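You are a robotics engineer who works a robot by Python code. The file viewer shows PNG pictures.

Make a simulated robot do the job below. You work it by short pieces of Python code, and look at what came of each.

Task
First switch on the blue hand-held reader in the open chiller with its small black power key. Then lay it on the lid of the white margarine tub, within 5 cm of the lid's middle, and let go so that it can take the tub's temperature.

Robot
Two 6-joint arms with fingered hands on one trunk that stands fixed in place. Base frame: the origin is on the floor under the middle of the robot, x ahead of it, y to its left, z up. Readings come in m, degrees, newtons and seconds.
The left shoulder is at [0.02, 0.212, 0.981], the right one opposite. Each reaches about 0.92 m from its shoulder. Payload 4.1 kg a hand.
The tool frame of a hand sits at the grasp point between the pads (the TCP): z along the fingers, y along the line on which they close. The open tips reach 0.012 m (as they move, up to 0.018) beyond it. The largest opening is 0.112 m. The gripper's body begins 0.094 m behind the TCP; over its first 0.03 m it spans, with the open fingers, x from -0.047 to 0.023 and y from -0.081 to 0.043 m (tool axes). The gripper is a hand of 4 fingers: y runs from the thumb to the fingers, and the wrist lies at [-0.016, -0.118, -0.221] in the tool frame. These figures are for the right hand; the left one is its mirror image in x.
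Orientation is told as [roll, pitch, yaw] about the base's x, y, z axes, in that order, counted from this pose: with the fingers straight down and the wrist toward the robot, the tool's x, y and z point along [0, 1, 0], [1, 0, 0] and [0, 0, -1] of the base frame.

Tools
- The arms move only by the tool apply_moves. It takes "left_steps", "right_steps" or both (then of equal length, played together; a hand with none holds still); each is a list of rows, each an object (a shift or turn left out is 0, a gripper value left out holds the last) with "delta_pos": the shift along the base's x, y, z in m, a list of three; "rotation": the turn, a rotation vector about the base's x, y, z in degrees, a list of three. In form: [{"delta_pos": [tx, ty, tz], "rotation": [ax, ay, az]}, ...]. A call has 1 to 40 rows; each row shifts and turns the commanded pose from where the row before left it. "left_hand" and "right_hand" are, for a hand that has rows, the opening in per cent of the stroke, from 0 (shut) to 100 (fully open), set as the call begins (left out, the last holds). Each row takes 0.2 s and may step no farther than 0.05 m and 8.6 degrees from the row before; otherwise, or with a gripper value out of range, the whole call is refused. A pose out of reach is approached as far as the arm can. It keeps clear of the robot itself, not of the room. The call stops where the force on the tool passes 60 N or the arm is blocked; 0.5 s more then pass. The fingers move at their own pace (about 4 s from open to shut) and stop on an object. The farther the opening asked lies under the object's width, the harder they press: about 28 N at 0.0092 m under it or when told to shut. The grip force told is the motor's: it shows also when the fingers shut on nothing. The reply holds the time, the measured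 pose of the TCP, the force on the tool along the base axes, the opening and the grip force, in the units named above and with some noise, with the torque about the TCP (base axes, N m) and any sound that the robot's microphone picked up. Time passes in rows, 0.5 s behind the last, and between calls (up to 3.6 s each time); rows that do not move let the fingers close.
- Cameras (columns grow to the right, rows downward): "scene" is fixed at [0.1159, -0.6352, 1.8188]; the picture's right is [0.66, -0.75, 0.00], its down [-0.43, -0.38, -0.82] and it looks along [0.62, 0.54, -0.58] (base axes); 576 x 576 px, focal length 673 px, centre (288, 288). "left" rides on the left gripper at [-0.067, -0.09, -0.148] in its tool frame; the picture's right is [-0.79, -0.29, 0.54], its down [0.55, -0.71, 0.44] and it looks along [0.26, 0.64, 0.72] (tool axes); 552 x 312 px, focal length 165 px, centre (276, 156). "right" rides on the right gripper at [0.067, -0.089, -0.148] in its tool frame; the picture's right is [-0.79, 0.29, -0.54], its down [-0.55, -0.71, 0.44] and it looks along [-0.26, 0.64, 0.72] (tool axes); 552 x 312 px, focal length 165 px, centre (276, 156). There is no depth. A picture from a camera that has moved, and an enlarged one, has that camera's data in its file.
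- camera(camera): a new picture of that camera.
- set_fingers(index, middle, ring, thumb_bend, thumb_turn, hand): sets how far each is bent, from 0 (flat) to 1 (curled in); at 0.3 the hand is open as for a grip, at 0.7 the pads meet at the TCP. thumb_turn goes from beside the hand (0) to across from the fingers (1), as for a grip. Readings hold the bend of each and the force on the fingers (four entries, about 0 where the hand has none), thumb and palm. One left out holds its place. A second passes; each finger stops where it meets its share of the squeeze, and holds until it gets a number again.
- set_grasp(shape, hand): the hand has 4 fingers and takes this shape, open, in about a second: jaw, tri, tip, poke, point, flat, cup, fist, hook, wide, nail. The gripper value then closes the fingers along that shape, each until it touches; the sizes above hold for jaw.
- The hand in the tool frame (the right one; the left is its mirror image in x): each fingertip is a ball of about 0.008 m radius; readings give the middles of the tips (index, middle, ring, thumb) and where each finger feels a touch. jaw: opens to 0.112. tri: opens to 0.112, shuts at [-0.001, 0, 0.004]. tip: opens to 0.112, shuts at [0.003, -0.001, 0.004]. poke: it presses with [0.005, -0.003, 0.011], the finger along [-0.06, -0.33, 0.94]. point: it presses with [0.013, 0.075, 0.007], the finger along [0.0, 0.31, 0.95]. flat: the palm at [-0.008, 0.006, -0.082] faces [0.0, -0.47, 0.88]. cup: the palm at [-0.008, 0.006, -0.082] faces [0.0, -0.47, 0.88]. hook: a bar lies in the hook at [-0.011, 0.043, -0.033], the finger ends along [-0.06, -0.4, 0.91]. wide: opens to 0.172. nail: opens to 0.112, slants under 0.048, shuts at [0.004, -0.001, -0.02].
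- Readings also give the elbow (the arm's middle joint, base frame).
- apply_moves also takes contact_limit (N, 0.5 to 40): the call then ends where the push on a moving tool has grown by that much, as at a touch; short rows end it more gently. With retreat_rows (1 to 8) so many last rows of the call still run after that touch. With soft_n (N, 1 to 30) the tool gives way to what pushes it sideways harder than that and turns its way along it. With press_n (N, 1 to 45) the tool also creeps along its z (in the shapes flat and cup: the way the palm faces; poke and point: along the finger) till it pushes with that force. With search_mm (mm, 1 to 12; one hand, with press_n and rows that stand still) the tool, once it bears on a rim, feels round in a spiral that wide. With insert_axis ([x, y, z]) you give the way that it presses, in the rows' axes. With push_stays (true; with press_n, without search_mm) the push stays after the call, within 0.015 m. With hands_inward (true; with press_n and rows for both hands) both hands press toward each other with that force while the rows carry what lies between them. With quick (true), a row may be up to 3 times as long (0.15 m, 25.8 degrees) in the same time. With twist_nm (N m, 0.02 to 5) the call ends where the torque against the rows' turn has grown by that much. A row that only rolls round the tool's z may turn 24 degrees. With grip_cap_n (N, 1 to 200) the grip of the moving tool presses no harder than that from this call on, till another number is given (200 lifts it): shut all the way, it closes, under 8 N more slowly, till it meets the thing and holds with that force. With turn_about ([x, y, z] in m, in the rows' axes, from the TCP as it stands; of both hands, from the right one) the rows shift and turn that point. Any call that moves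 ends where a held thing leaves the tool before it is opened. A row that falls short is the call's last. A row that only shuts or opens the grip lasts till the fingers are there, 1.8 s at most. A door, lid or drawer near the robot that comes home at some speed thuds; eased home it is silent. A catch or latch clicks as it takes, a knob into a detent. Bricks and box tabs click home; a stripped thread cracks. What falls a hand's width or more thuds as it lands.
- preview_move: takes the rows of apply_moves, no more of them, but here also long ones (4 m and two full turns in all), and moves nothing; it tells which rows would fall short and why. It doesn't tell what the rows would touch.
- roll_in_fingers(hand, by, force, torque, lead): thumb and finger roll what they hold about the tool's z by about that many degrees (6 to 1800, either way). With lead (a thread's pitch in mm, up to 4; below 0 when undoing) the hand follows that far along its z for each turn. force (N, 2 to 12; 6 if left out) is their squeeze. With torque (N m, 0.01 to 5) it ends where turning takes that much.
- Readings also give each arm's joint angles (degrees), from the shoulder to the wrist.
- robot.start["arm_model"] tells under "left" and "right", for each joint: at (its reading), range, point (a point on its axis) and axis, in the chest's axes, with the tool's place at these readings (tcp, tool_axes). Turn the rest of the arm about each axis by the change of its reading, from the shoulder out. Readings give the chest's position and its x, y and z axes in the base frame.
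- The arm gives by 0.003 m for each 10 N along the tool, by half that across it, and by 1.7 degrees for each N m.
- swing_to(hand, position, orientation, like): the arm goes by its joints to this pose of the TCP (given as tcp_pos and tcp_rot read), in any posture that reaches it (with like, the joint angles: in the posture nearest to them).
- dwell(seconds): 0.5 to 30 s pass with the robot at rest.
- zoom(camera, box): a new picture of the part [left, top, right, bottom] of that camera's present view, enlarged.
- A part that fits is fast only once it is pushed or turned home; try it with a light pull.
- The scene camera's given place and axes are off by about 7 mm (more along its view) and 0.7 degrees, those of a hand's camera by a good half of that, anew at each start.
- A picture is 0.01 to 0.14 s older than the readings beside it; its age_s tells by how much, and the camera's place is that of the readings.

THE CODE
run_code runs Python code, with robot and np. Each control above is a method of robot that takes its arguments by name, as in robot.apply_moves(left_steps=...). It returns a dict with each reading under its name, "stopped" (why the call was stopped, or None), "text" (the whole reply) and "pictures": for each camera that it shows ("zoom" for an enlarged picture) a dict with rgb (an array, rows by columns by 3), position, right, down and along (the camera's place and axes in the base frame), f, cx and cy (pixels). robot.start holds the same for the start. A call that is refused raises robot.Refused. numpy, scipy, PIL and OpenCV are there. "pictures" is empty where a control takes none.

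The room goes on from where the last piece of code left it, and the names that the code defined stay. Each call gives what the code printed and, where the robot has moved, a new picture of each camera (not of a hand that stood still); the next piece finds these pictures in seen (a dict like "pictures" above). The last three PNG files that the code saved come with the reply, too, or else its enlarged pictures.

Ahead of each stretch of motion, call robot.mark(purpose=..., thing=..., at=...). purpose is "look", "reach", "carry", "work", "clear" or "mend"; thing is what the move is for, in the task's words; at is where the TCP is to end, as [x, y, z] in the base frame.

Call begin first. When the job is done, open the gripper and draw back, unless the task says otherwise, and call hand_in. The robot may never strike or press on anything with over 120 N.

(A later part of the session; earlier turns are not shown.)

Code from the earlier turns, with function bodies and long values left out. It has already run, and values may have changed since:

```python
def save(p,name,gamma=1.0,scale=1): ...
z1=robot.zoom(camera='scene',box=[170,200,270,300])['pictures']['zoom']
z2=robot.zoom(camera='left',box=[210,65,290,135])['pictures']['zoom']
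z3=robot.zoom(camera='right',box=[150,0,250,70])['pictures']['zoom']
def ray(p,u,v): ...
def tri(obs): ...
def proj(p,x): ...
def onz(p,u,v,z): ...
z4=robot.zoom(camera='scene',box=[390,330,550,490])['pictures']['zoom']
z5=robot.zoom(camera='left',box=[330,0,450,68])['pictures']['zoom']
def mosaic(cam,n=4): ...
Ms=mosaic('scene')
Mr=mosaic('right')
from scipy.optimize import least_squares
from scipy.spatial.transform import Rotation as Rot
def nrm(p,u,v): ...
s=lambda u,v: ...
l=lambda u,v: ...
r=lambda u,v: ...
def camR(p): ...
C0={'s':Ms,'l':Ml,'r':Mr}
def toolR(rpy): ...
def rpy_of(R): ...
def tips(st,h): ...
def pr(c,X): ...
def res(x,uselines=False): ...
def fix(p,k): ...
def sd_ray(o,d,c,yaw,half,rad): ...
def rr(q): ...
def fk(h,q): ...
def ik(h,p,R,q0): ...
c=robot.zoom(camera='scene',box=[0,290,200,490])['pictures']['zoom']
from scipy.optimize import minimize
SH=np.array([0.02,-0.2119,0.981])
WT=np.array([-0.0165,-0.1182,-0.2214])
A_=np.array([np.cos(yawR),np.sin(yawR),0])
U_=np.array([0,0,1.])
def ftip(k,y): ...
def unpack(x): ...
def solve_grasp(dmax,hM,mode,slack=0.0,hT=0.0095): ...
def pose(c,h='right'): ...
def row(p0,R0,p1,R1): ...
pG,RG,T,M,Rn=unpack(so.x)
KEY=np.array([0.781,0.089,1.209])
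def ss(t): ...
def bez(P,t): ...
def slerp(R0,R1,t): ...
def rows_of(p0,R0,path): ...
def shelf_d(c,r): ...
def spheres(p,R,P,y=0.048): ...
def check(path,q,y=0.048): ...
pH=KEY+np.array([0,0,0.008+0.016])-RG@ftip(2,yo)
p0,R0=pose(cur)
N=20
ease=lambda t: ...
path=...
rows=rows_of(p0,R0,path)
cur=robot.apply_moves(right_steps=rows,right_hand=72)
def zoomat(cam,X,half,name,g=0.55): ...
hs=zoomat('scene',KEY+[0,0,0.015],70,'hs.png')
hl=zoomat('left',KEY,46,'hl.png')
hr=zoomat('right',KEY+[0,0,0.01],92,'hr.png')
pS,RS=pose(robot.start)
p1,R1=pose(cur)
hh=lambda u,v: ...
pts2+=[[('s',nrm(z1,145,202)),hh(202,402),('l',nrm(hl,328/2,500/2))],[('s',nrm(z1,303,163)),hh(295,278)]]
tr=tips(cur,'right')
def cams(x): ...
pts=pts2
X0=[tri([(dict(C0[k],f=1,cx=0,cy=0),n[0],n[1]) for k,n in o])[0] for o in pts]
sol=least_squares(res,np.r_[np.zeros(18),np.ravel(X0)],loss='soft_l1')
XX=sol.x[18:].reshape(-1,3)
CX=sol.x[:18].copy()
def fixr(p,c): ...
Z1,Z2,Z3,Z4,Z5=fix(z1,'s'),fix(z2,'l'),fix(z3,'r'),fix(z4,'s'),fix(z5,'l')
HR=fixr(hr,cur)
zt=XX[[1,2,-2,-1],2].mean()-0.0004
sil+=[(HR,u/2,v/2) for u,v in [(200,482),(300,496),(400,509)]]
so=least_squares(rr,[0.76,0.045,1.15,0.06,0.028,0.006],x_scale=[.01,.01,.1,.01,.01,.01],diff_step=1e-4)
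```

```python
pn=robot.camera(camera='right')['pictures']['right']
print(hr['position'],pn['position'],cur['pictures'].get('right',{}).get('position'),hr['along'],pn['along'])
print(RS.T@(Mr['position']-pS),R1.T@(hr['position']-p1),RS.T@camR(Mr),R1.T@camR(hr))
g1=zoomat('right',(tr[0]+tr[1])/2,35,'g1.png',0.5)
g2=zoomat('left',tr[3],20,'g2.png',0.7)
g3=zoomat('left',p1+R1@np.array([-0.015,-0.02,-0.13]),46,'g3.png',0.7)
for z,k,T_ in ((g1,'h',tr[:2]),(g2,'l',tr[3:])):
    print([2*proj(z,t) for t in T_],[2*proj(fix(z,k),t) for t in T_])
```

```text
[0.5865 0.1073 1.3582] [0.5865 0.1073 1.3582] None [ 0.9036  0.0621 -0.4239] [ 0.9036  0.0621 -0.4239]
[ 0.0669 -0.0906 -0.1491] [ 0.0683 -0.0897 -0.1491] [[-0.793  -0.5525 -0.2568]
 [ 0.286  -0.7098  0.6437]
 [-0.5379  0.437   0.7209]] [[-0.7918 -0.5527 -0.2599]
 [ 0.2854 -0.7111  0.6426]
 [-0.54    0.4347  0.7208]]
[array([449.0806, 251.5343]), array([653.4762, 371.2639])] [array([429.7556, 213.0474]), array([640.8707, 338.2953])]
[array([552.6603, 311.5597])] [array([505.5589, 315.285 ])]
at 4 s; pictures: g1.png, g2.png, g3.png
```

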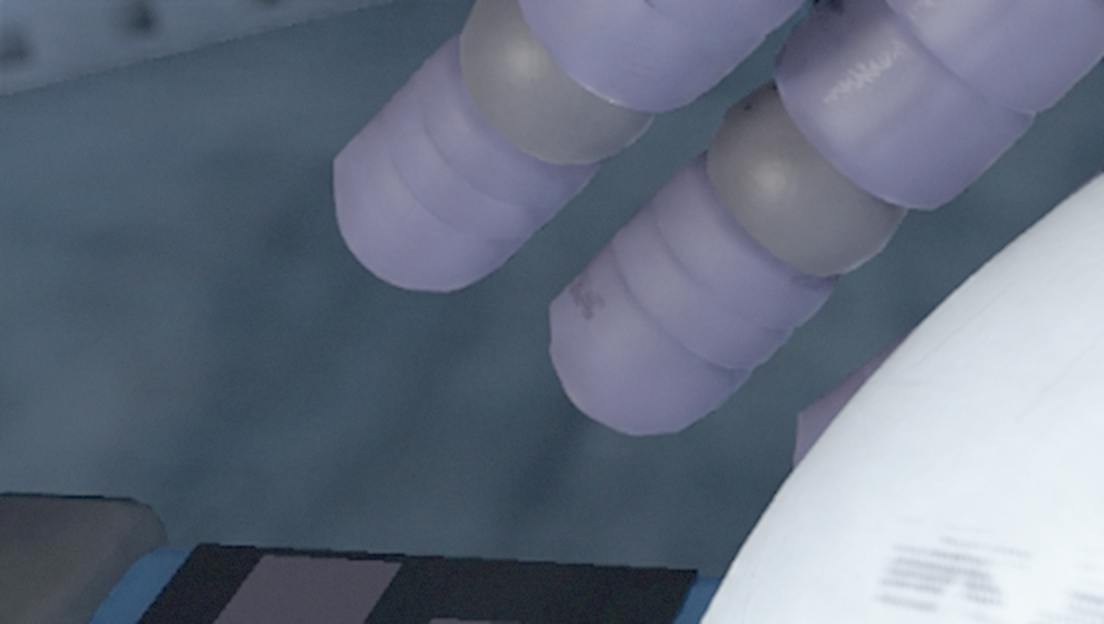

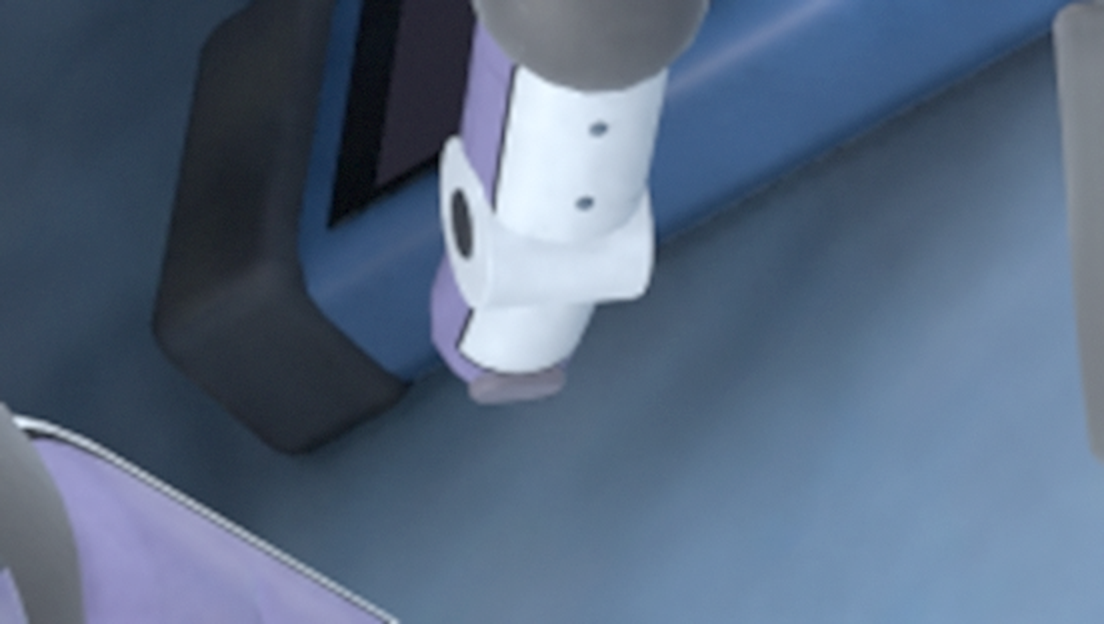

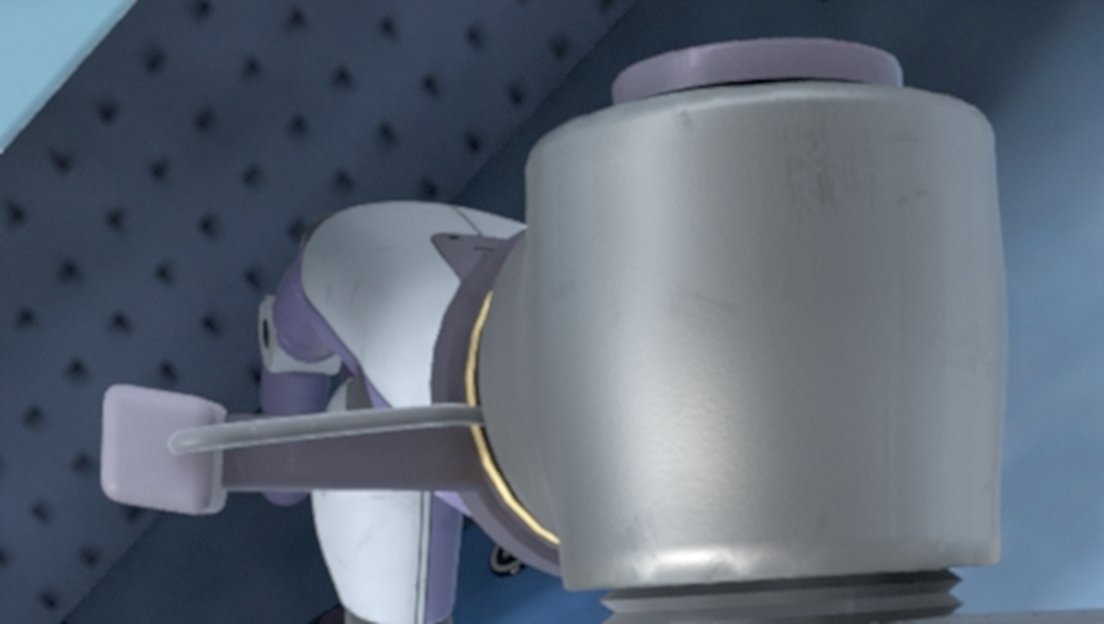

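```python
cz=c
ts0=tips(robot.start,'right')
known=[(tr[0],('h',nrm(g1,425/2,200/2)),0.004),(tr[1],('h',nrm(g1,640/2,345/2)),0.004),(tr[3],('l',nrm(g2,503/2,315/2)),0.002),
 (ts0[2],('s',nrm(cz,508,357)),0.002),(ts0[1],('s',nrm(cz,469,331)),0.002),(ts0[0],('s',nrm(cz,429,300)),0.002),(ts0[3],('s',nrm(cz,108,527)),0.003)]
pts[-2]=[('s',nrm(z1,145,202)),hh(202,402),('l',nrm(g2,329/2,229/2))]
pts[-1]=[('s',nrm(z1,303,163)),('h',nrm(g1,197/2,544/2))]
pts[2][-1]=('h',nrm(g1,698/2,570/2))
screws=[[(0,'s',nrm(cz,113,102)),(1,'s',nrm(hs,143/1.5,388/1.5))],[(0,'s',nrm(cz,165,138)),(1,'s',nrm(hs,198/1.5,480/1.5))],[(0,'s',nrm(cz,261,139)),(1,'s',nrm(hs,293/1.5,432/1.5))]]
PO=[(pS,RS),(p1,R1)];n_=len(pts)
def res2(x):
    c_=cams(x);out=list(res(x))
    out[0:3]=list(camR(Ms).T@x[:3]/np.array([0.005,0.005,0.012]))
    for j,o in enumerate(screws):
        X=x[18+3*(n_+j):21+3*(n_+j)]
        for i,k,n in o: out+=list((pr(c_[k],PO[i][0]+PO[i][1]@X)-n)/0.0015)
    return np.array(out)
sol2=least_squares(res2,np.r_[sol.x,np.tile([-0.02,-0.02,-0.14],3)],loss='soft_l1',f_scale=1.5)
print(sol2.x[:18].reshape(3,6));print(np.round(sol2.fun,1))
XX=sol2.x[18:18+3*n_].reshape(-1,3);print(XX[[0,1,2,-2,-1]])
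cov=np.linalg.inv(sol2.jac.T@sol2.jac);print(np.sqrt(np.diag(cov))[18:21])
```

```text
[[ 0.0086  0.0086  0.0006  0.0015  0.0075  0.0007]
 [ 0.0032 -0.0037 -0.0015 -0.0077  0.0053  0.0031]
 [ 0.0042 -0.007  -0.0076  0.0025  0.0021  0.0036]]
[-0.2 -1.5  0.8  0.2  0.9  0.1  1.2 -1.4 -0.6 -1.7  1.1  0.7  1.6 -2.6
 -2.9  0.5  0.5  0.8  0.   0.3 -0.2 -0.2 -0.  -0.1 -0.2 -0.2  0.2 -0.5
 -0.   0.4 -0.2 -0.   0.1 -0.5  0.6 -0.5 -1.   0.5 -0.1 -0.2 -0.1 -0.2
  0.2  0.   0.1  0.8  0.1 -0.8  0.1  0.2  0.  -0.1  0.1  0.4  0.4 -0.1
 -0.3 -0.8 -0.1  0.3  0.2 -0.4 -0.1 -0.3 -0.1  0.9  1.9  0.3 -0.9  3.2
 -1.7 -0.6  2.1 -1.4  0.6 -1.   2.4  2.5  0.  -0.2  0.3  0.1  0.8  0.
 -0.4 -0.6  0.2 -0.4 -0.6 -0.6 -0.4  1.2  0.2  0.9  0.  -0.6 -0.2 -1.
 -0.1  0.8 -0.1 -1.1 -0.2  1.4 -0.1 -0.7 -0.1  0.8 -0.2 -0.2  0.2 -0.
 -0.1 -0.1  0.1 -0.   0.2  0.5 -0.3 -0.   0.1  0.1 -0.1 -0.  -0.2  0.4
 -0.  -0.3  0.   0.2 -0.   0.  -0.  -0.   0.4  0.8  0.4 -0.9 -0.3 -0.1
  1.2  0.5  0.2  0.3 -0.   0.2 -0.3 -0.7  0.4 -0.1 -0.9  0.2  0.  -0.
 -0.1  0.   0.1 -0.  -0.2  0. ]
[[0.7748 0.0819 1.2072]
 [0.7641 0.1233 1.2062]
 [0.8124 0.1029 1.2061]
 [0.7854 0.1751 1.206 ]
 [0.8338 0.1551 1.2064]]
[0.0025 0.0012 0.0018]
at 4 s; pictures: none, as the robot has not moved
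```

```python
xm=0.7*sol2.x[:18]+0.3*sol.x[:18];CC=cams(xm);CX=xm.copy()
KEY=np.array([0.7732,0.0818,1.208])
d=KEY+[0,0,0.008]-tr[2];print(d)
robot.mark(purpose='work',thing='power key of the blue hand-held reader',at=[float(v) for v in p1+d])
rows=[dict(delta_pos=[d[0]*f,d[1]*f,-0.0045]) for f in (0.4,0.4,0.2)]+[dict(delta_pos=[0,0,-0.003])]+[dict(delta_pos=[0,0,-0.0015])]*11
rows+=[dict(delta_pos=[0,0,0]),dict(delta_pos=[0,0,0]),dict(delta_pos=[0,0,0.006]),dict(delta_pos=[0,0,0.008])]
cur=robot.apply_moves(right_steps=rows,contact_limit=6,retreat_rows=4)
def show(c):
    print('\n'.join(x for x in c['text'].splitlines() if not x.startswith(('left_','chest'))));print(tips(c,'right'))
show(cur)
hs2=zoomat('scene',KEY+[0,0,0.015],60,'hs.png');hr2=zoomat('right',KEY+0.06*A_,70,'hr.png')
```

```text
[-0.0043 -0.0044 -0.021 ]
t: 9.0
right_tcp_pos: [0.7327, 0.1216, 1.2355]
right_tcp_rot: [52.0, -17.5, -22.7]
right_wrist_force: [-0.2, 0.6, 0.0]
right_ft_torque: [-0.02, 0.04, -0.01]
right_width: 0.0802
right_finger_force: 0.1
right_shape: jaw
right_bend: [0.42, 0.41, 0.42, 0.41, 0.99]
right_finger forces: [0.0, 0.1, 0.0, 0.0, 0.1, 0.0]
right_fingertips: [[0.0102, 0.0468, 0.0045], [-0.0106, 0.0482, 0.0037], [-0.0337, 0.0477, 0.0011], [0.0009, -0.0492, 0.003]]
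right_joint angles: [-35.1, 48.3, 0.0, 56.4, -68.7, 23.7, 107.3]
right_elbow: [0.2672, -0.1249, 1.2475]
right joints allow a turn about the tool's z of: [10.0, -10.0]
a touch in row 14; it went on from row 16
heard: click
[[0.7762 0.1141 1.2546]
 [0.7767 0.0993 1.2399]
 [0.7746 0.0825 1.2239]
 [0.6909 0.1423 1.2196]]
at 9 s; pictures: scene, right, hs.png, hr.png
```

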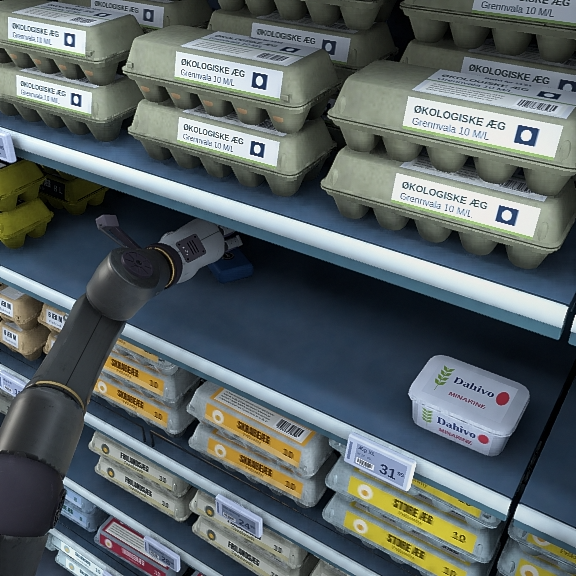

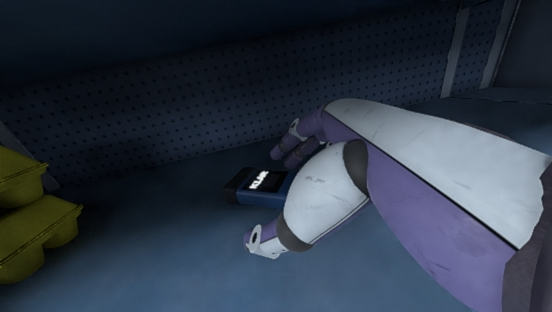

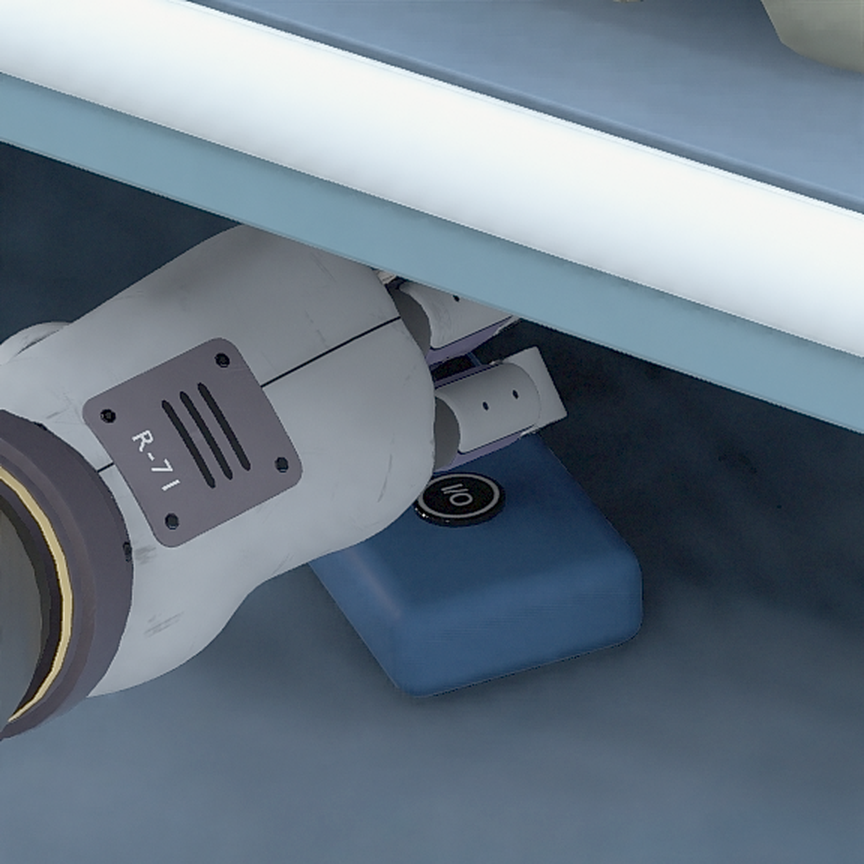

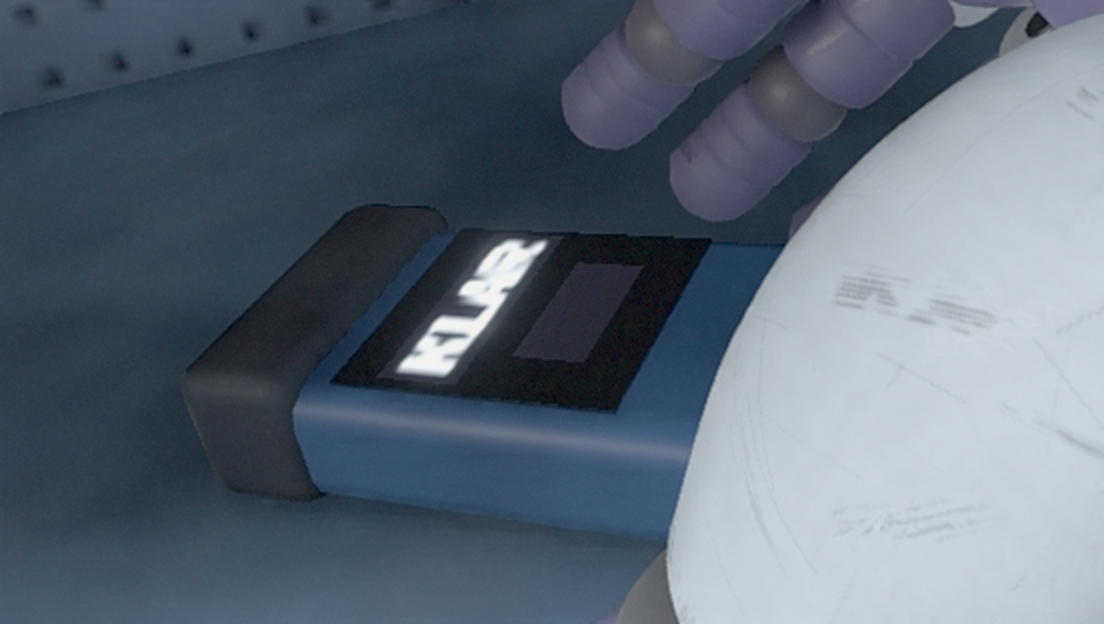

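```python
Z1,Z2,Z3,Z4,Z5=fix(z1,'s'),fix(z2,'l'),fix(z3,'r'),fix(z4,'s'),fix(z5,'l');HR=fix(hr,'h');HR2=fixr(hr2,cur);HS2=fix(hs2,'s')
zt=1.2066
sil=[(Z1,u,v) for u,v in [(150,287),(200,357),(250,428),(283,471),(300,481),(350,469),(400,456),(450,443),(473,433),(480,415),(479,385),(470,362),(440,323),(400,273),(360,225)]]
sil+=[(Z2,u,v) for u,v in [(240,208),(290,180),(340,152),(356,140),(358,115),(355,93),(343,79),(320,90),(280,114),(240,136)]]
sil+=[(Z3,u,v) for u,v in [(150,42),(200,97),(250,153),(275,177),(310,178),(340,177),(349,160),(349,143),(320,107),(290,72)]]
sil+=[(HR,u/2,v/2) for u,v in [(200,482),(300,496),(400,509)]]
so=least_squares(rr,[0.76,0.045,1.15,0.06,0.028,0.006],x_scale=[.01,.01,.1,.01,.01,.01],diff_step=1e-4);print(zt,so.x,np.degrees(so.x[2]))
print('key before/after',onz(Z1,333,320,1.208),onz(HS2,459/1.5,495/1.5,1.208))
print('disp before',[onz(HR,u/2,v/2,1.207) for u,v in [(202,402),(295,278),(485,287),(418,424)]])
print('disp after',[onz(HR2,u/2,v/2,1.207) for u,v in [(331,382),(461,229),(711,239),(617,411)]])
print('head end',onz(HR2,186/2,378/2,zt),onz(HR2,345/2,212/2,zt))
zs=zt-so.x[4];yawR=so.x[2];hw=so.x[3]/2+0.008
A_=np.array([np.cos(yawR),np.sin(yawR),0]);W_=np.array([np.sin(yawR),-np.cos(yawR),0]);E0=np.array([so.x[0],so.x[1],zs]);RR_=np.array([W_,A_,U_]).T
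print('len',(onz(HR2,186/2,378/2,zt)-E0)@A_,'zs',zs)
def ftip(k,y):
    if k==3: return np.array([0.0005,y,0.003])
    t=(y-0.008)/0.056
    return np.array([[0.007+0.005*t,-0.011,-0.029-0.005*t][k],y,[0.004,0.004,0][k]])
def solve_grasp(dmax,hM,slack=0.0,hT=0.009):
    def ineq(x):
        p,R,T,M,Rn=unpack(x)
        return 100*np.array([dmax-np.linalg.norm(p+R@WT-SH),T[2]-hT,Rn[2]-0.009,hM-M[2],0.02-T[2],M[1]-T[1]+slack,T[1]-Rn[1]])
    def eq(x):
        p,R,T,M,Rn=unpack(x);return 100*np.array([T[0]+hw,M[0]-hw,Rn[0]-hw,x[6]+(x[7]+x[8])/2])
    return minimize(lambda x:-100*unpack(x)[2][1],np.r_[0.76,0.1,1.195,0,0,0,-0.03,0.044,0.04],constraints=[dict(type='ineq',fun=ineq),dict(type='eq',fun=eq)],method='SLSQP',options=dict(maxiter=300))
for hM in (0.021,0.022,0.023,0.024,0.025):
    for slack in (0,0.005):
        so=solve_grasp(0.661,hM,slack);p,R,T,M,Rn=unpack(so.x)
        print(hM,slack,'p',p,'rpy',np.round(rpy_of(R),1),'T',T[1:],'M',M[1:],'R',Rn[1:],'Wz',round((p+R@WT)[2],3),so.x[6:])
print('tips now',(tips(cur,'right')-E0)@RR_)
for z in (1.23,1.235,1.24):
    c4=[onz(Z4,*uv,z) for uv in [(191,118),(463,213),(399,334),(113,221)]];print(z,np.mean(c4,0))
print('tub bottom',[onz(Z4,*uv,zs) for uv in [(102,346),(356,453)]],[onz(Z5,*uv,zs) for uv in [(166,40),(240,38),(272,27)]])
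```

```text
1.2066 [0.7574 0.0449 1.1712 0.0616 0.0247 0.0054] 67.10689006362973
key before/after [0.7737 0.0824 1.208 ] [0.7739 0.0822 1.208 ]
disp before [array([0.7835, 0.1747, 1.207 ]), array([0.8324, 0.1548, 1.207 ]), array([0.8109, 0.1028, 1.207 ]), array([0.7628, 0.1231, 1.207 ])]
disp after [array([0.7841, 0.1759, 1.207 ]), array([0.8323, 0.1558, 1.207 ]), array([0.8103, 0.1035, 1.207 ]), array([0.762 , 0.1235, 1.207 ])]
head end [0.7942 0.2064 1.2066] [0.8507 0.1848 1.2066]
len 0.1631197838096484 zs 1.1819003651269733
0.021 0 p [0.7612 0.0615 1.2025] rpy [ 43.4 -15.2 -17.2] T [0.0156 0.009 ] M [0.0156 0.021 ] R [-0.0021  0.009 ] Wz 1.316 [-0.0376  0.0401  0.0352]
0.021 0.005 p [0.7643 0.0679 1.2026] rpy [ 44.2 -15.2 -21. ] T [0.0252 0.009 ] M [0.0202 0.021 ] R [0.0027 0.009 ] Wz 1.314 [-0.038   0.0399  0.0362]
0.022 0 p [0.7675 0.0768 1.203 ] rpy [ 46.5 -16.2 -17.6] T [0.0326 0.009 ] M [0.0326 0.022 ] R [0.0155 0.009 ] Wz 1.305 [-0.0376  0.0402  0.0351]
0.022 0.005 p [0.7707 0.0835 1.2031] rpy [ 47.3 -16.2 -21.4] T [0.0423 0.009 ] M [0.0373 0.022 ] R [0.0205 0.009 ] Wz 1.303 [-0.038  0.04   0.036]
0.023 0 p [0.7735 0.0915 1.2035] rpy [ 49.7 -17.1 -18. ] T [0.0487 0.009 ] M [0.0487 0.023 ] R [0.0324 0.009 ] Wz 1.294 [-0.0376  0.0404  0.0349]
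0.023 0.005 p [0.7767 0.0983 1.2036] rpy [ 50.6 -17.2 -21.8] T [0.0587 0.009 ] M [0.0537 0.023 ] R [0.0376 0.009 ] Wz 1.291 [-0.038   0.0402  0.0358]
0.024 0 p [0.7792 0.1053 1.2039] rpy [ 53.  -18.1 -18.4] T [0.064 0.009] M [0.064 0.024] R [0.0485 0.009 ] Wz 1.281 [-0.0377  0.0406  0.0347]
0.024 0.005 p [0.7824 0.1123 1.204 ] rpy [ 54.  -18.1 -22.2] T [0.0741 0.009 ] M [0.0691 0.024 ] R [0.0538 0.009 ] Wz 1.278 [-0.038   0.0404  0.0356]
0.025 0 p [0.7845 0.1182 1.2044] rpy [ 56.5 -19.  -18.8] T [0.0784 0.009 ] M [0.0784 0.025 ] R [0.0638 0.009 ] Wz 1.268 [-0.0377  0.0408  0.0346]
0.025 0.005 p [0.7878 0.1254 1.2044] rpy [ 57.5 -19.1 -22.7] T [0.0886 0.009 ] M [0.0836 0.025 ] R [0.0692 0.009 ] Wz 1.265 [-0.038   0.0406  0.0353]
tips now [[-0.0095  0.071   0.0727]
 [-0.0034  0.0576  0.058 ]
 [ 0.0012  0.0413  0.042 ]
 [-0.0992  0.0638  0.0377]]
1.23 [ 0.7275 -0.3932  1.23  ]
1.235 [ 0.7224 -0.3951  1.235 ]
1.24 [ 0.7173 -0.3971  1.24  ]
tub bottom [array([ 0.6768, -0.3559,  1.1819]), array([ 0.6913, -0.4462,  1.1819])] [array([ 0.7435, -0.336 ,  1.1819]), array([ 0.6885, -0.3433,  1.1819]), array([ 0.6751, -0.3531,  1.1819])]
at 9 s; pictures: none, as the robot has not moved
```

```python
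pc,Rc=pose(cur)
tl=np.array(cur['right_fingertips'])
def rel(p,R,t): return (p+np.array(t)@R.T-E0)@RR_
# closed-on-reader pose with the present orientation
Tt=ftip(3,-0.038)
pG=E0+RR_@np.array([-hw,0.062,0.009])-RG@Tt
print(pG,np.linalg.norm(pG+RG@WT-SH),rel(pG,RG,[ftip(1,0.040),ftip(2,0.036)]))
pO=pG+np.array([0,0,0.0035])
dv=(pO-pc)@RR_;print(dv)
prof=[(0.2,0.02),(0.42,0.07),(0.62,0.15),(0.78,0.27),(0.89,0.43),(0.96,0.62),(0.99,0.78),(1,0.88),(1,0.95),(1,1)]
path=[(pc+RR_@np.array([dv[0]*f,dv[1]*f,dv[2]*g]),RG) for f,g in prof]
for p,R in path: print(round(np.linalg.norm(p+R@WT-SH),4),rel(p,R,tl)[1:,[0,2]].ravel())
rows=rows_of(pc,RG,path)
pv=robot.preview_move(right_steps=rows)['text'];print(pv)
if 'every row' in pv:
    robot.mark(purpose='reach',thing='blue hand-held reader',at=[float(v) for v in pG])
    cur=robot.apply_moves(right_steps=rows,contact_limit=3)
    show(cur);print((tips(cur,'right')-E0)@RR_)
    hs3=zoomat('scene',KEY,60,'hs.png');hr3=zoomat('right',KEY+0.04*A_-0.02*W_,85,'hr.png');hl3=zoomat('left',KEY,40,'hl.png')
```

```text
[0.7777 0.1007 1.2037] 0.6583890101307551 [[0.0385 0.0557 0.0231]
 [0.0388 0.0399 0.0089]]
[ 0.0496 -0.0017 -0.0283]
0.6499 [ 0.0065  0.0573  0.011   0.0413 -0.0893  0.0372]
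0.6555 [ 0.0174  0.0559  0.0219  0.0399 -0.0783  0.0358]
0.6602 [ 0.0273  0.0536  0.0318  0.0376 -0.0684  0.0335]
0.6633 [ 0.0353  0.0502  0.0398  0.0342 -0.0605  0.0301]
0.6644 [ 0.0407  0.0457  0.0452  0.0297 -0.055   0.0256]
0.6639 [ 0.0442  0.0403  0.0487  0.0243 -0.0516  0.0202]
0.6626 [ 0.0457  0.0358  0.0502  0.0198 -0.0501  0.0157]
0.6616 [ 0.0462  0.033   0.0507  0.017  -0.0496  0.0128]
0.6607 [ 0.0462  0.031   0.0507  0.015  -0.0496  0.0109]
0.66 [ 0.0462  0.0296  0.0507  0.0136 -0.0496  0.0094]
every row is in reach
right fingertips at the last pose, as now bent (base frame): [[0.821, 0.092, 1.226], [0.822, 0.078, 1.211], [0.82, 0.062, 1.196], [0.736, 0.121, 1.191]]
t: 12.4
right_tcp_pos: [0.7771, 0.101, 1.2083]
right_tcp_rot: [52.0, -17.6, -22.9]
right_wrist_force: [0.8, -0.3, 1.5]
right_ft_torque: [-0.02, 0.06, 0.03]
right_width: 0.0802
right_finger_force: 0.1
right_shape: jaw
right_bend: [0.42, 0.41, 0.41, 0.41, 0.99]
right_finger forces: [0.0, 0.0, 0.0, 0.0, 1.2, 0.0]
right_fingertips: [[0.0102, 0.0468, 0.0045], [-0.0106, 0.0482, 0.0037], [-0.0337, 0.0477, 0.0011], [0.0009, -0.0492, 0.003]]
right_touch: [-, -, -, [-0.0056, -0.0539, 0.0116]]
right_joint angles: [-31.8, 56.9, 0.0, 40.5, -51.7, 24.5, 88.1]
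right_elbow: [0.3016, -0.108, 1.2013]
right joints allow a turn about the tool's z of: [0.0, -10.0]
[[0.8205 0.0933 1.2275]
 [0.821  0.0785 1.2127]
 [0.8188 0.0618 1.1968]
 [0.7354 0.1218 1.1923]]
[[ 0.0394  0.0692  0.0456]
 [ 0.0455  0.0557  0.0308]
 [ 0.0501  0.0395  0.0149]
 [-0.0502  0.0623  0.0104]]
at 12 s; pictures: scene, right, hs.png, hr.png, hl.png
```

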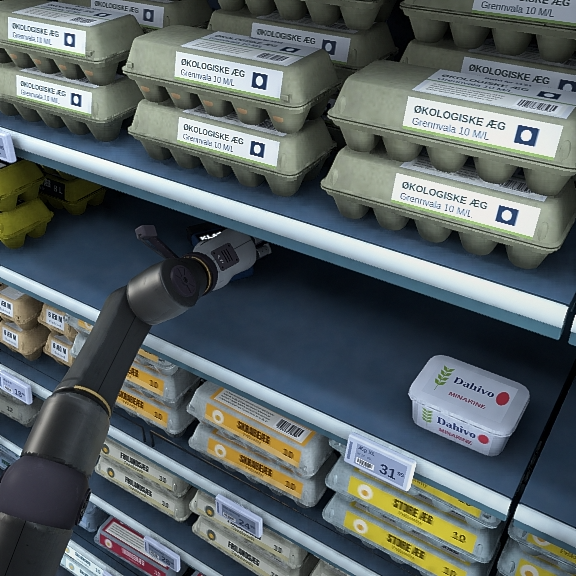

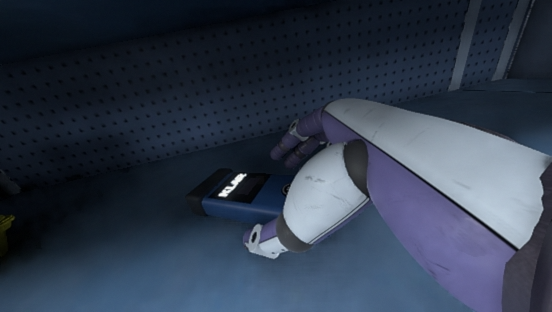

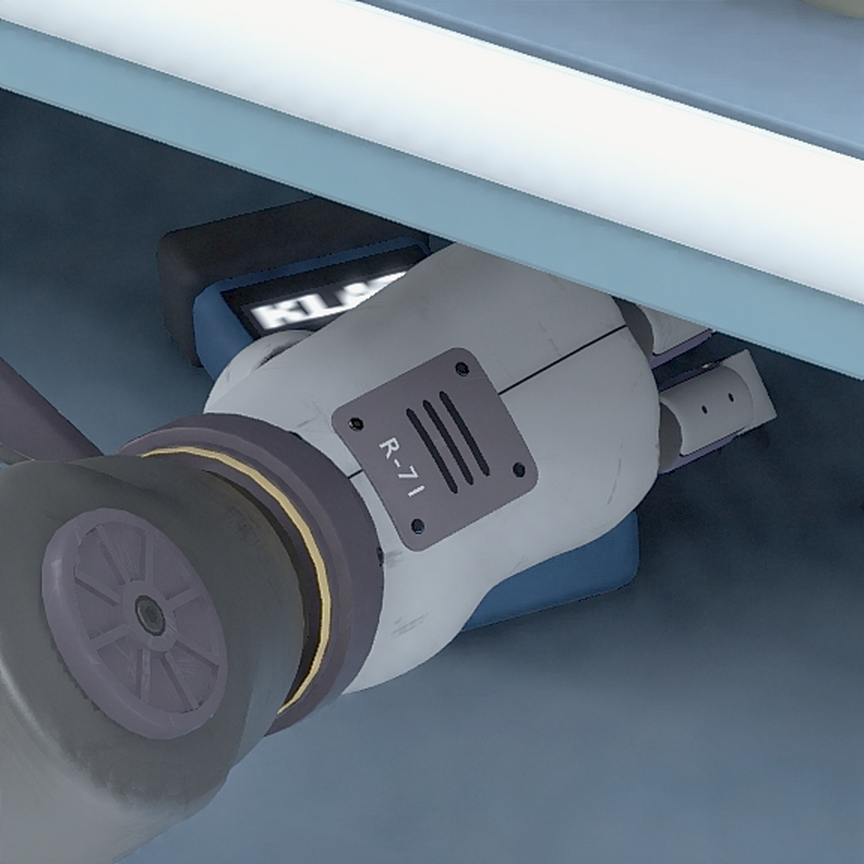

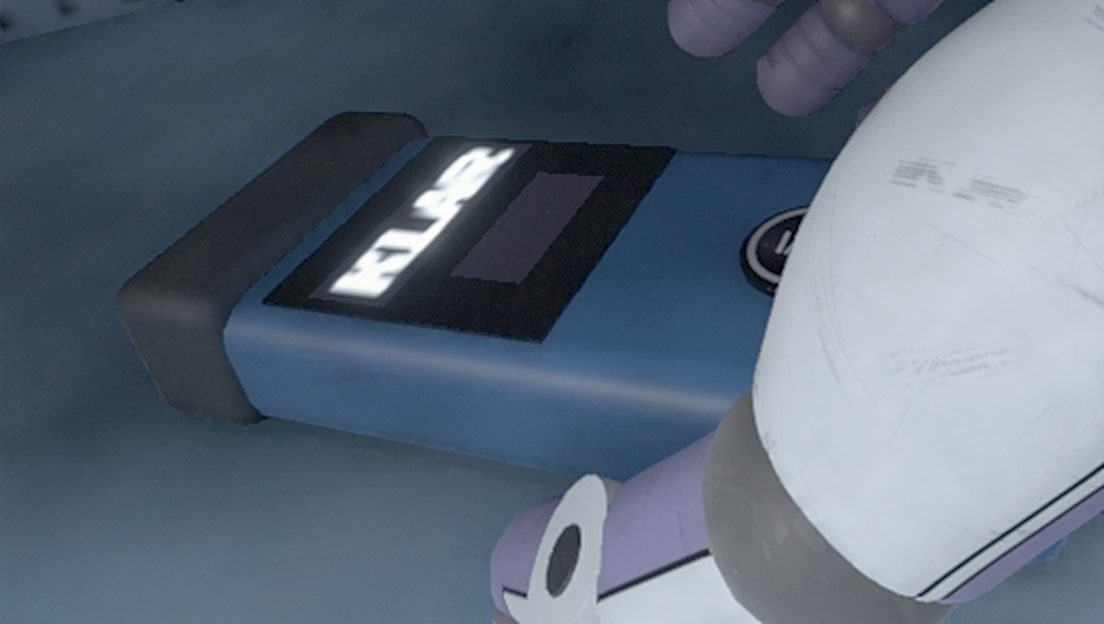

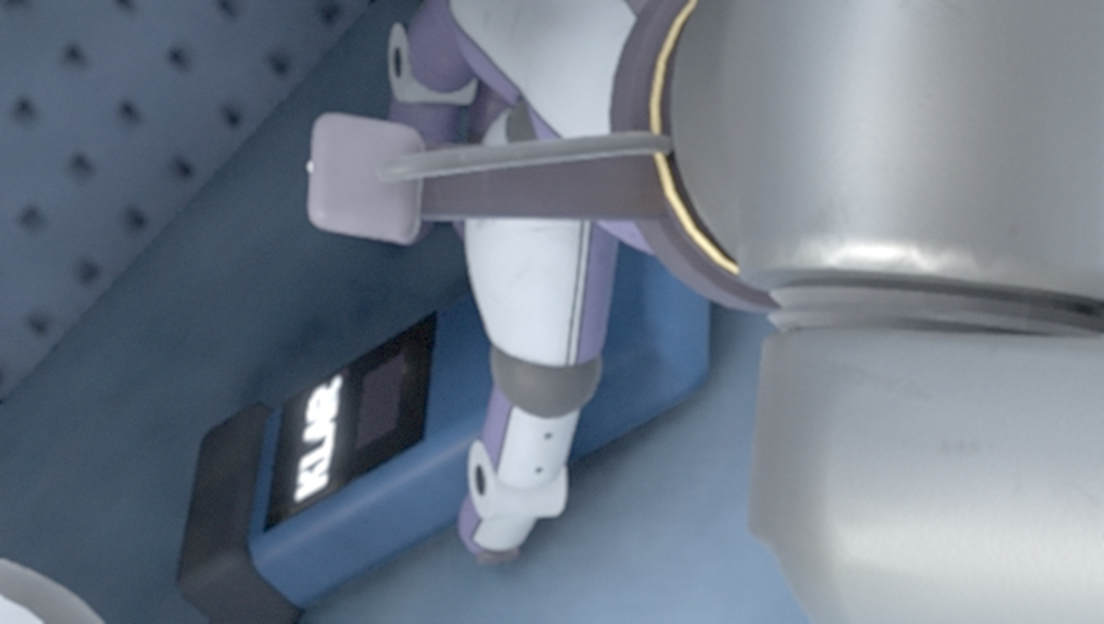

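```python
F0=np.array(cur['right_wrist_force'])
cur=robot.apply_moves(right_steps=[dict(delta_pos=[0,0,-0.0006])]*4+[dict(delta_pos=[0,0,0])]*2,right_hand=41)
show(cur);print((tips(cur,'right')-E0)@RR_)
cG=cur
hr4=zoomat('right',KEY+0.04*A_-0.02*W_,85,'hr.png');hl4=zoomat('left',KEY+0.03*A_,40,'hl.png')
```

```text
t: 14.7
right_tcp_pos: [0.7769, 0.1003, 1.206]
right_tcp_rot: [52.0, -17.6, -22.9]
right_wrist_force: [-0.7, 0.1, 2.7]
right_mean force: [0.96, -0.12, 1.58]
right_ft_torque: [-0.01, -0.03, -0.04]
right_width: 0.0487
right_finger_force: 10.5
right_shape: jaw
right_bend: [0.61, 0.48, 0.51, 0.52, 1.0]
right_finger forces: [0.0, 8.9, 2.1, 0.0, 10.7, 0.0]
right_fingertips: [[0.0081, 0.0213, 0.0033], [-0.0109, 0.0385, 0.0053], [-0.0311, 0.0342, -0.0001], [0.001, -0.0345, 0.0029]]
right_touch: [-, [-0.01, 0.0332, 0.004], [-0.0304, 0.0291, -0.0004], [-0.001, -0.0292, 0.0042]]
right_joint angles: [-31.6, 56.0, 0.0, 43.4, -55.1, 23.1, 91.7]
right_elbow: [0.3009, -0.1107, 1.2066]
right joints allow a turn about the tool's z of: [0.0, -10.0]
[[0.7973 0.0999 1.2166]
 [0.813  0.0823 1.2063]
 [0.8063 0.067  1.193 ]
 [0.748  0.1157 1.1946]]
[[ 0.0154  0.0662  0.0347]
 [ 0.0367  0.0561  0.0244]
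 [ 0.0364  0.0394  0.0111]
 [-0.0361  0.0615  0.0127]]
at 15 s; pictures: scene, right, hr.png, hl.png
```

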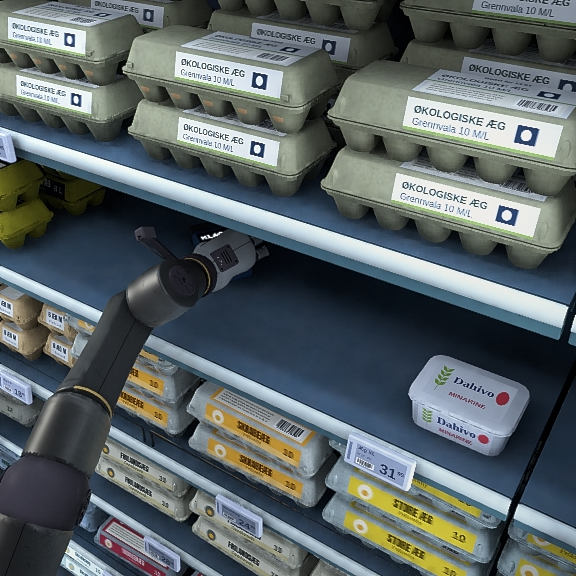

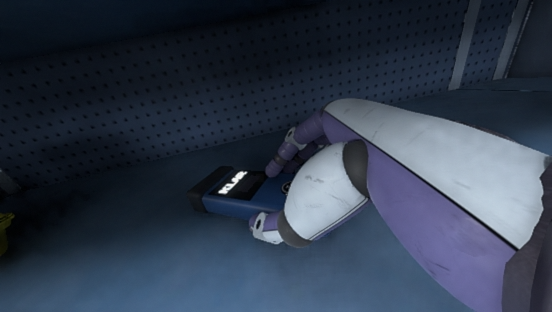

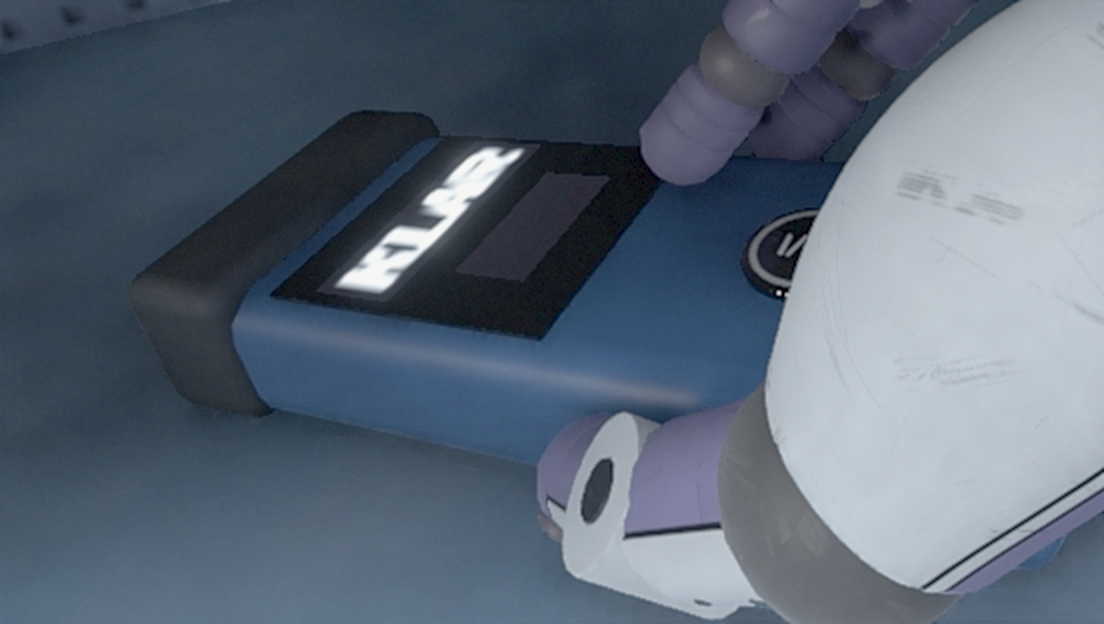

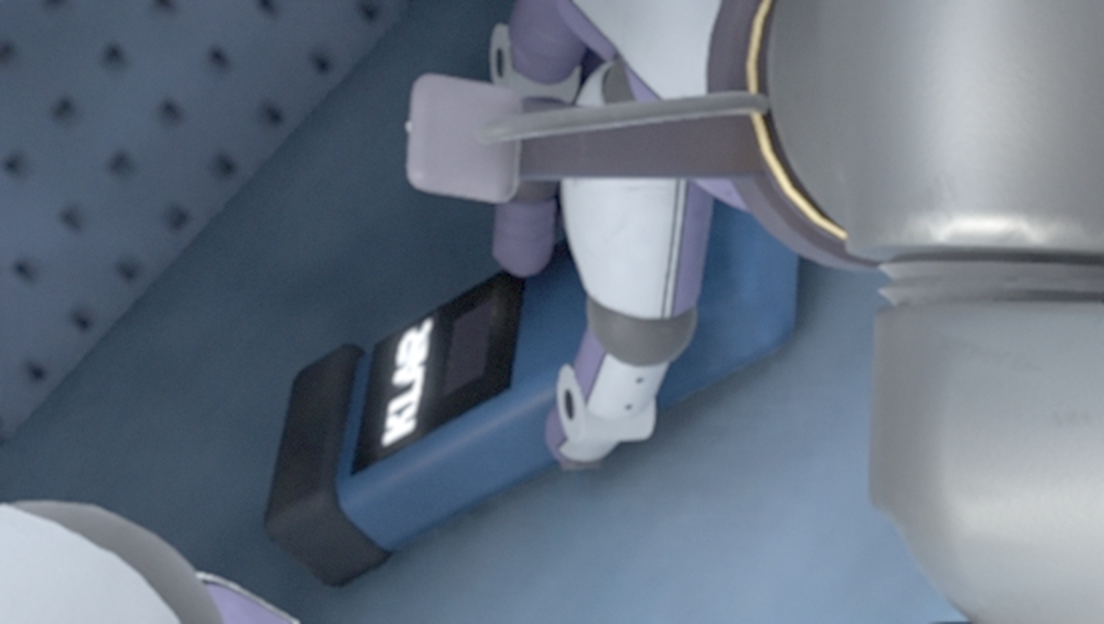

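```python
c_=robot.camera(camera='right');print(c_['text'][:1500])
pc,Rc=pose(cur)
HR4=fixr(hr4,cur)
dc=np.array([onz(HR4,u/2,v/2,1.207) for u,v in [(271,295),(441,136),(682,148),(538,338)]]);print(dc)
ax=dc[0]-dc[3];print(np.degrees(np.arctan2(ax[1],ax[0])))
Cb=E0+0.082*A_+0.0005*W_;Cb[2]=1.1812   # middle of the reader's underside
ct=Rc.T@(Cb-pc);print(ct)
LID=np.array([0.721,-0.396,1.236])
for dy in (-20,-30,-40,-50):
    RP=Rot.from_euler('z',dy,degrees=True).as_matrix()@RG
    pP=LID-RP@ct
    print(dy);check([(pP+[0,0,0.02],RP),(pP,RP)],cur['right_joint angles'],0.036)
```

```text
taken
[[0.7868 0.1756 1.207 ]
 [0.8348 0.1554 1.207 ]
 [0.8118 0.1028 1.207 ]
 [0.7633 0.1247 1.207 ]]
65.16667578720802
[-0.0052 -0.0036  0.0337]
-20
[ 0.702 -0.41   1.281] [ 3. 25. 50. -8. 31. 39.] err 0.0000 reach 0.632 elb [ 0.21 -0.33  1.28] R 0.077 cam 0.035
[ 0.702 -0.41   1.261] [ 4. 24. 56. -8. 26. 39.] err 0.0000 reach 0.620 elb [ 0.2  -0.34  1.28] R 0.057 cam 0.044
-30
[ 0.7   -0.407  1.281] [  1.  20.  70. -53.  20.  86.] err 0.0000 reach 0.614 elb [ 0.18 -0.33  1.3 ] R 0.077 cam 0.027
[ 0.7   -0.407  1.261] [  3.  19.  77. -65.  15.  99.] err 0.0000 reach 0.601 elb [ 0.18 -0.34  1.3 ] R 0.057 cam 0.037
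-40
[ 0.698 -0.403  1.281] [ -1.  19.  77. -83.  26. 120.] err 0.0000 reach 0.604 elb [ 0.18 -0.33  1.3 ] R 0.077 cam 0.014
[ 0.698 -0.403  1.261] [  1.  18.  82. -92.  24. 129.] err 0.0000 reach 0.592 elb [ 0.17 -0.33  1.3 ] R 0.057 cam 0.026
-50
[ 0.697 -0.399  1.281] [ -5.  21.  77. -91.  40. 131.] err 0.0000 reach 0.604 elb [ 0.19 -0.31  1.3 ] R 0.077 cam -0.001
[ 0.697 -0.399  1.261] [ -3.  20.  82. -96.  38. 137.] err 0.0000 reach 0.591 elb [ 0.18 -0.32  1.3 ] R 0.057 cam 0.015
at 15 s; pictures: none, as the robot has not moved
```

```python
RP=Rot.from_euler('z',-21,degrees=True).as_matrix()@RG
pP=LID-RP@ct
cur=robot.set_fingers(hand='right',middle=0.53,ring=0.57,thumb_bend=0.57)
show(cur)
ff=cur['right_finger forces']
pc,Rc=pose(cur)
pL=pc+np.array([-0.018,-0.022,0.016])
if ff[4]>8 and ff[1]+ff[2]>8:
    robot.mark(purpose='carry',thing='blue hand-held reader',at=[float(v) for v in pP])
    path=[(bez([pc,pc+[-0.004,-0.003,0.009],pL],t),RG) for t in (0.15,0.4,0.7,1)]
    cur=robot.apply_moves(right_steps=rows_of(pc,RG,path))
    show(cur)
pn_,Rn_=pose(cur)
hr5=zoomat('right',KEY+0.04*A_-0.02*W_+pn_-pc,85,'hr.png');hl5=zoomat('left',KEY+0.03*A_+pn_-pc,40,'hl.png')
```

```text
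t: 15.7
right_tcp_pos: [0.7773, 0.1012, 1.2066]
right_tcp_rot: [51.9, -17.8, -22.8]
right_wrist_force: [-1.3, -0.6, 2.3]
right_mean force: [-0.54, -0.55, 2.85]
right_ft_torque: [-0.03, 0.0, 0.07]
right_width: 0.042
right_finger_force: 15.1
right_shape: fingers
right_bend: [0.61, 0.48, 0.52, 0.56, 1.0]
right_finger forces: [0.0, 8.5, 6.4, 0.0, 15.7, 0.0]
right_fingertips: [[0.0076, 0.0221, 0.0035], [-0.0103, 0.0388, 0.0052], [-0.0312, 0.0332, 0.0011], [0.0005, -0.0332, 0.0054]]
right_touch: [-, [-0.0101, 0.0332, 0.0042], [-0.0295, 0.0284, 0.0015], [0.0009, -0.0295, 0.0049]]
right_joint angles: [-31.6, 55.8, 0.0, 43.6, -55.0, 23.1, 91.5]
right_elbow: [0.3004, -0.112, 1.2078]
[[0.7985 0.1004 1.217 ]
 [0.8137 0.0835 1.2077]
 [0.8064 0.069  1.1927]
 [0.7508 0.1173 1.1937]]
t: 17.5
right_tcp_pos: [0.7587, 0.0787, 1.2214]
right_tcp_rot: [51.7, -17.5, -22.9]
right_wrist_force: [-0.5, 0.0, -3.1]
right_ft_torque: [-0.05, 0.03, 0.01]
right_width: 0.042
right_finger_force: 15.0
right_shape: fingers
right_bend: [0.61, 0.47, 0.52, 0.56, 1.0]
right_finger forces: [0.0, 8.2, 5.8, 0.0, 14.4, 0.0]
right_fingertips: [[0.0076, 0.0221, 0.0035], [-0.011, 0.039, 0.0063], [-0.0312, 0.0332, 0.0011], [0.0005, -0.0332, 0.0054]]
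right_touch: [-, [-0.0109, 0.0334, 0.0054], [-0.0302, 0.0287, 0.0003], [-0.0007, -0.0292, 0.0052]]
right_joint angles: [-30.6, 48.7, 0.0, 54.8, -62.7, 20.2, 99.6]
right_elbow: [0.2834, -0.1412, 1.2373]
right joints allow a turn about the tool's z of: [10.0, -10.0]
[[0.78   0.0778 1.2317]
 [0.7957 0.061  1.2212]
 [0.7877 0.0464 1.2074]
 [0.7321 0.0949 1.2086]]
at 18 s; pictures: scene, right, hr.png, hl.png
```

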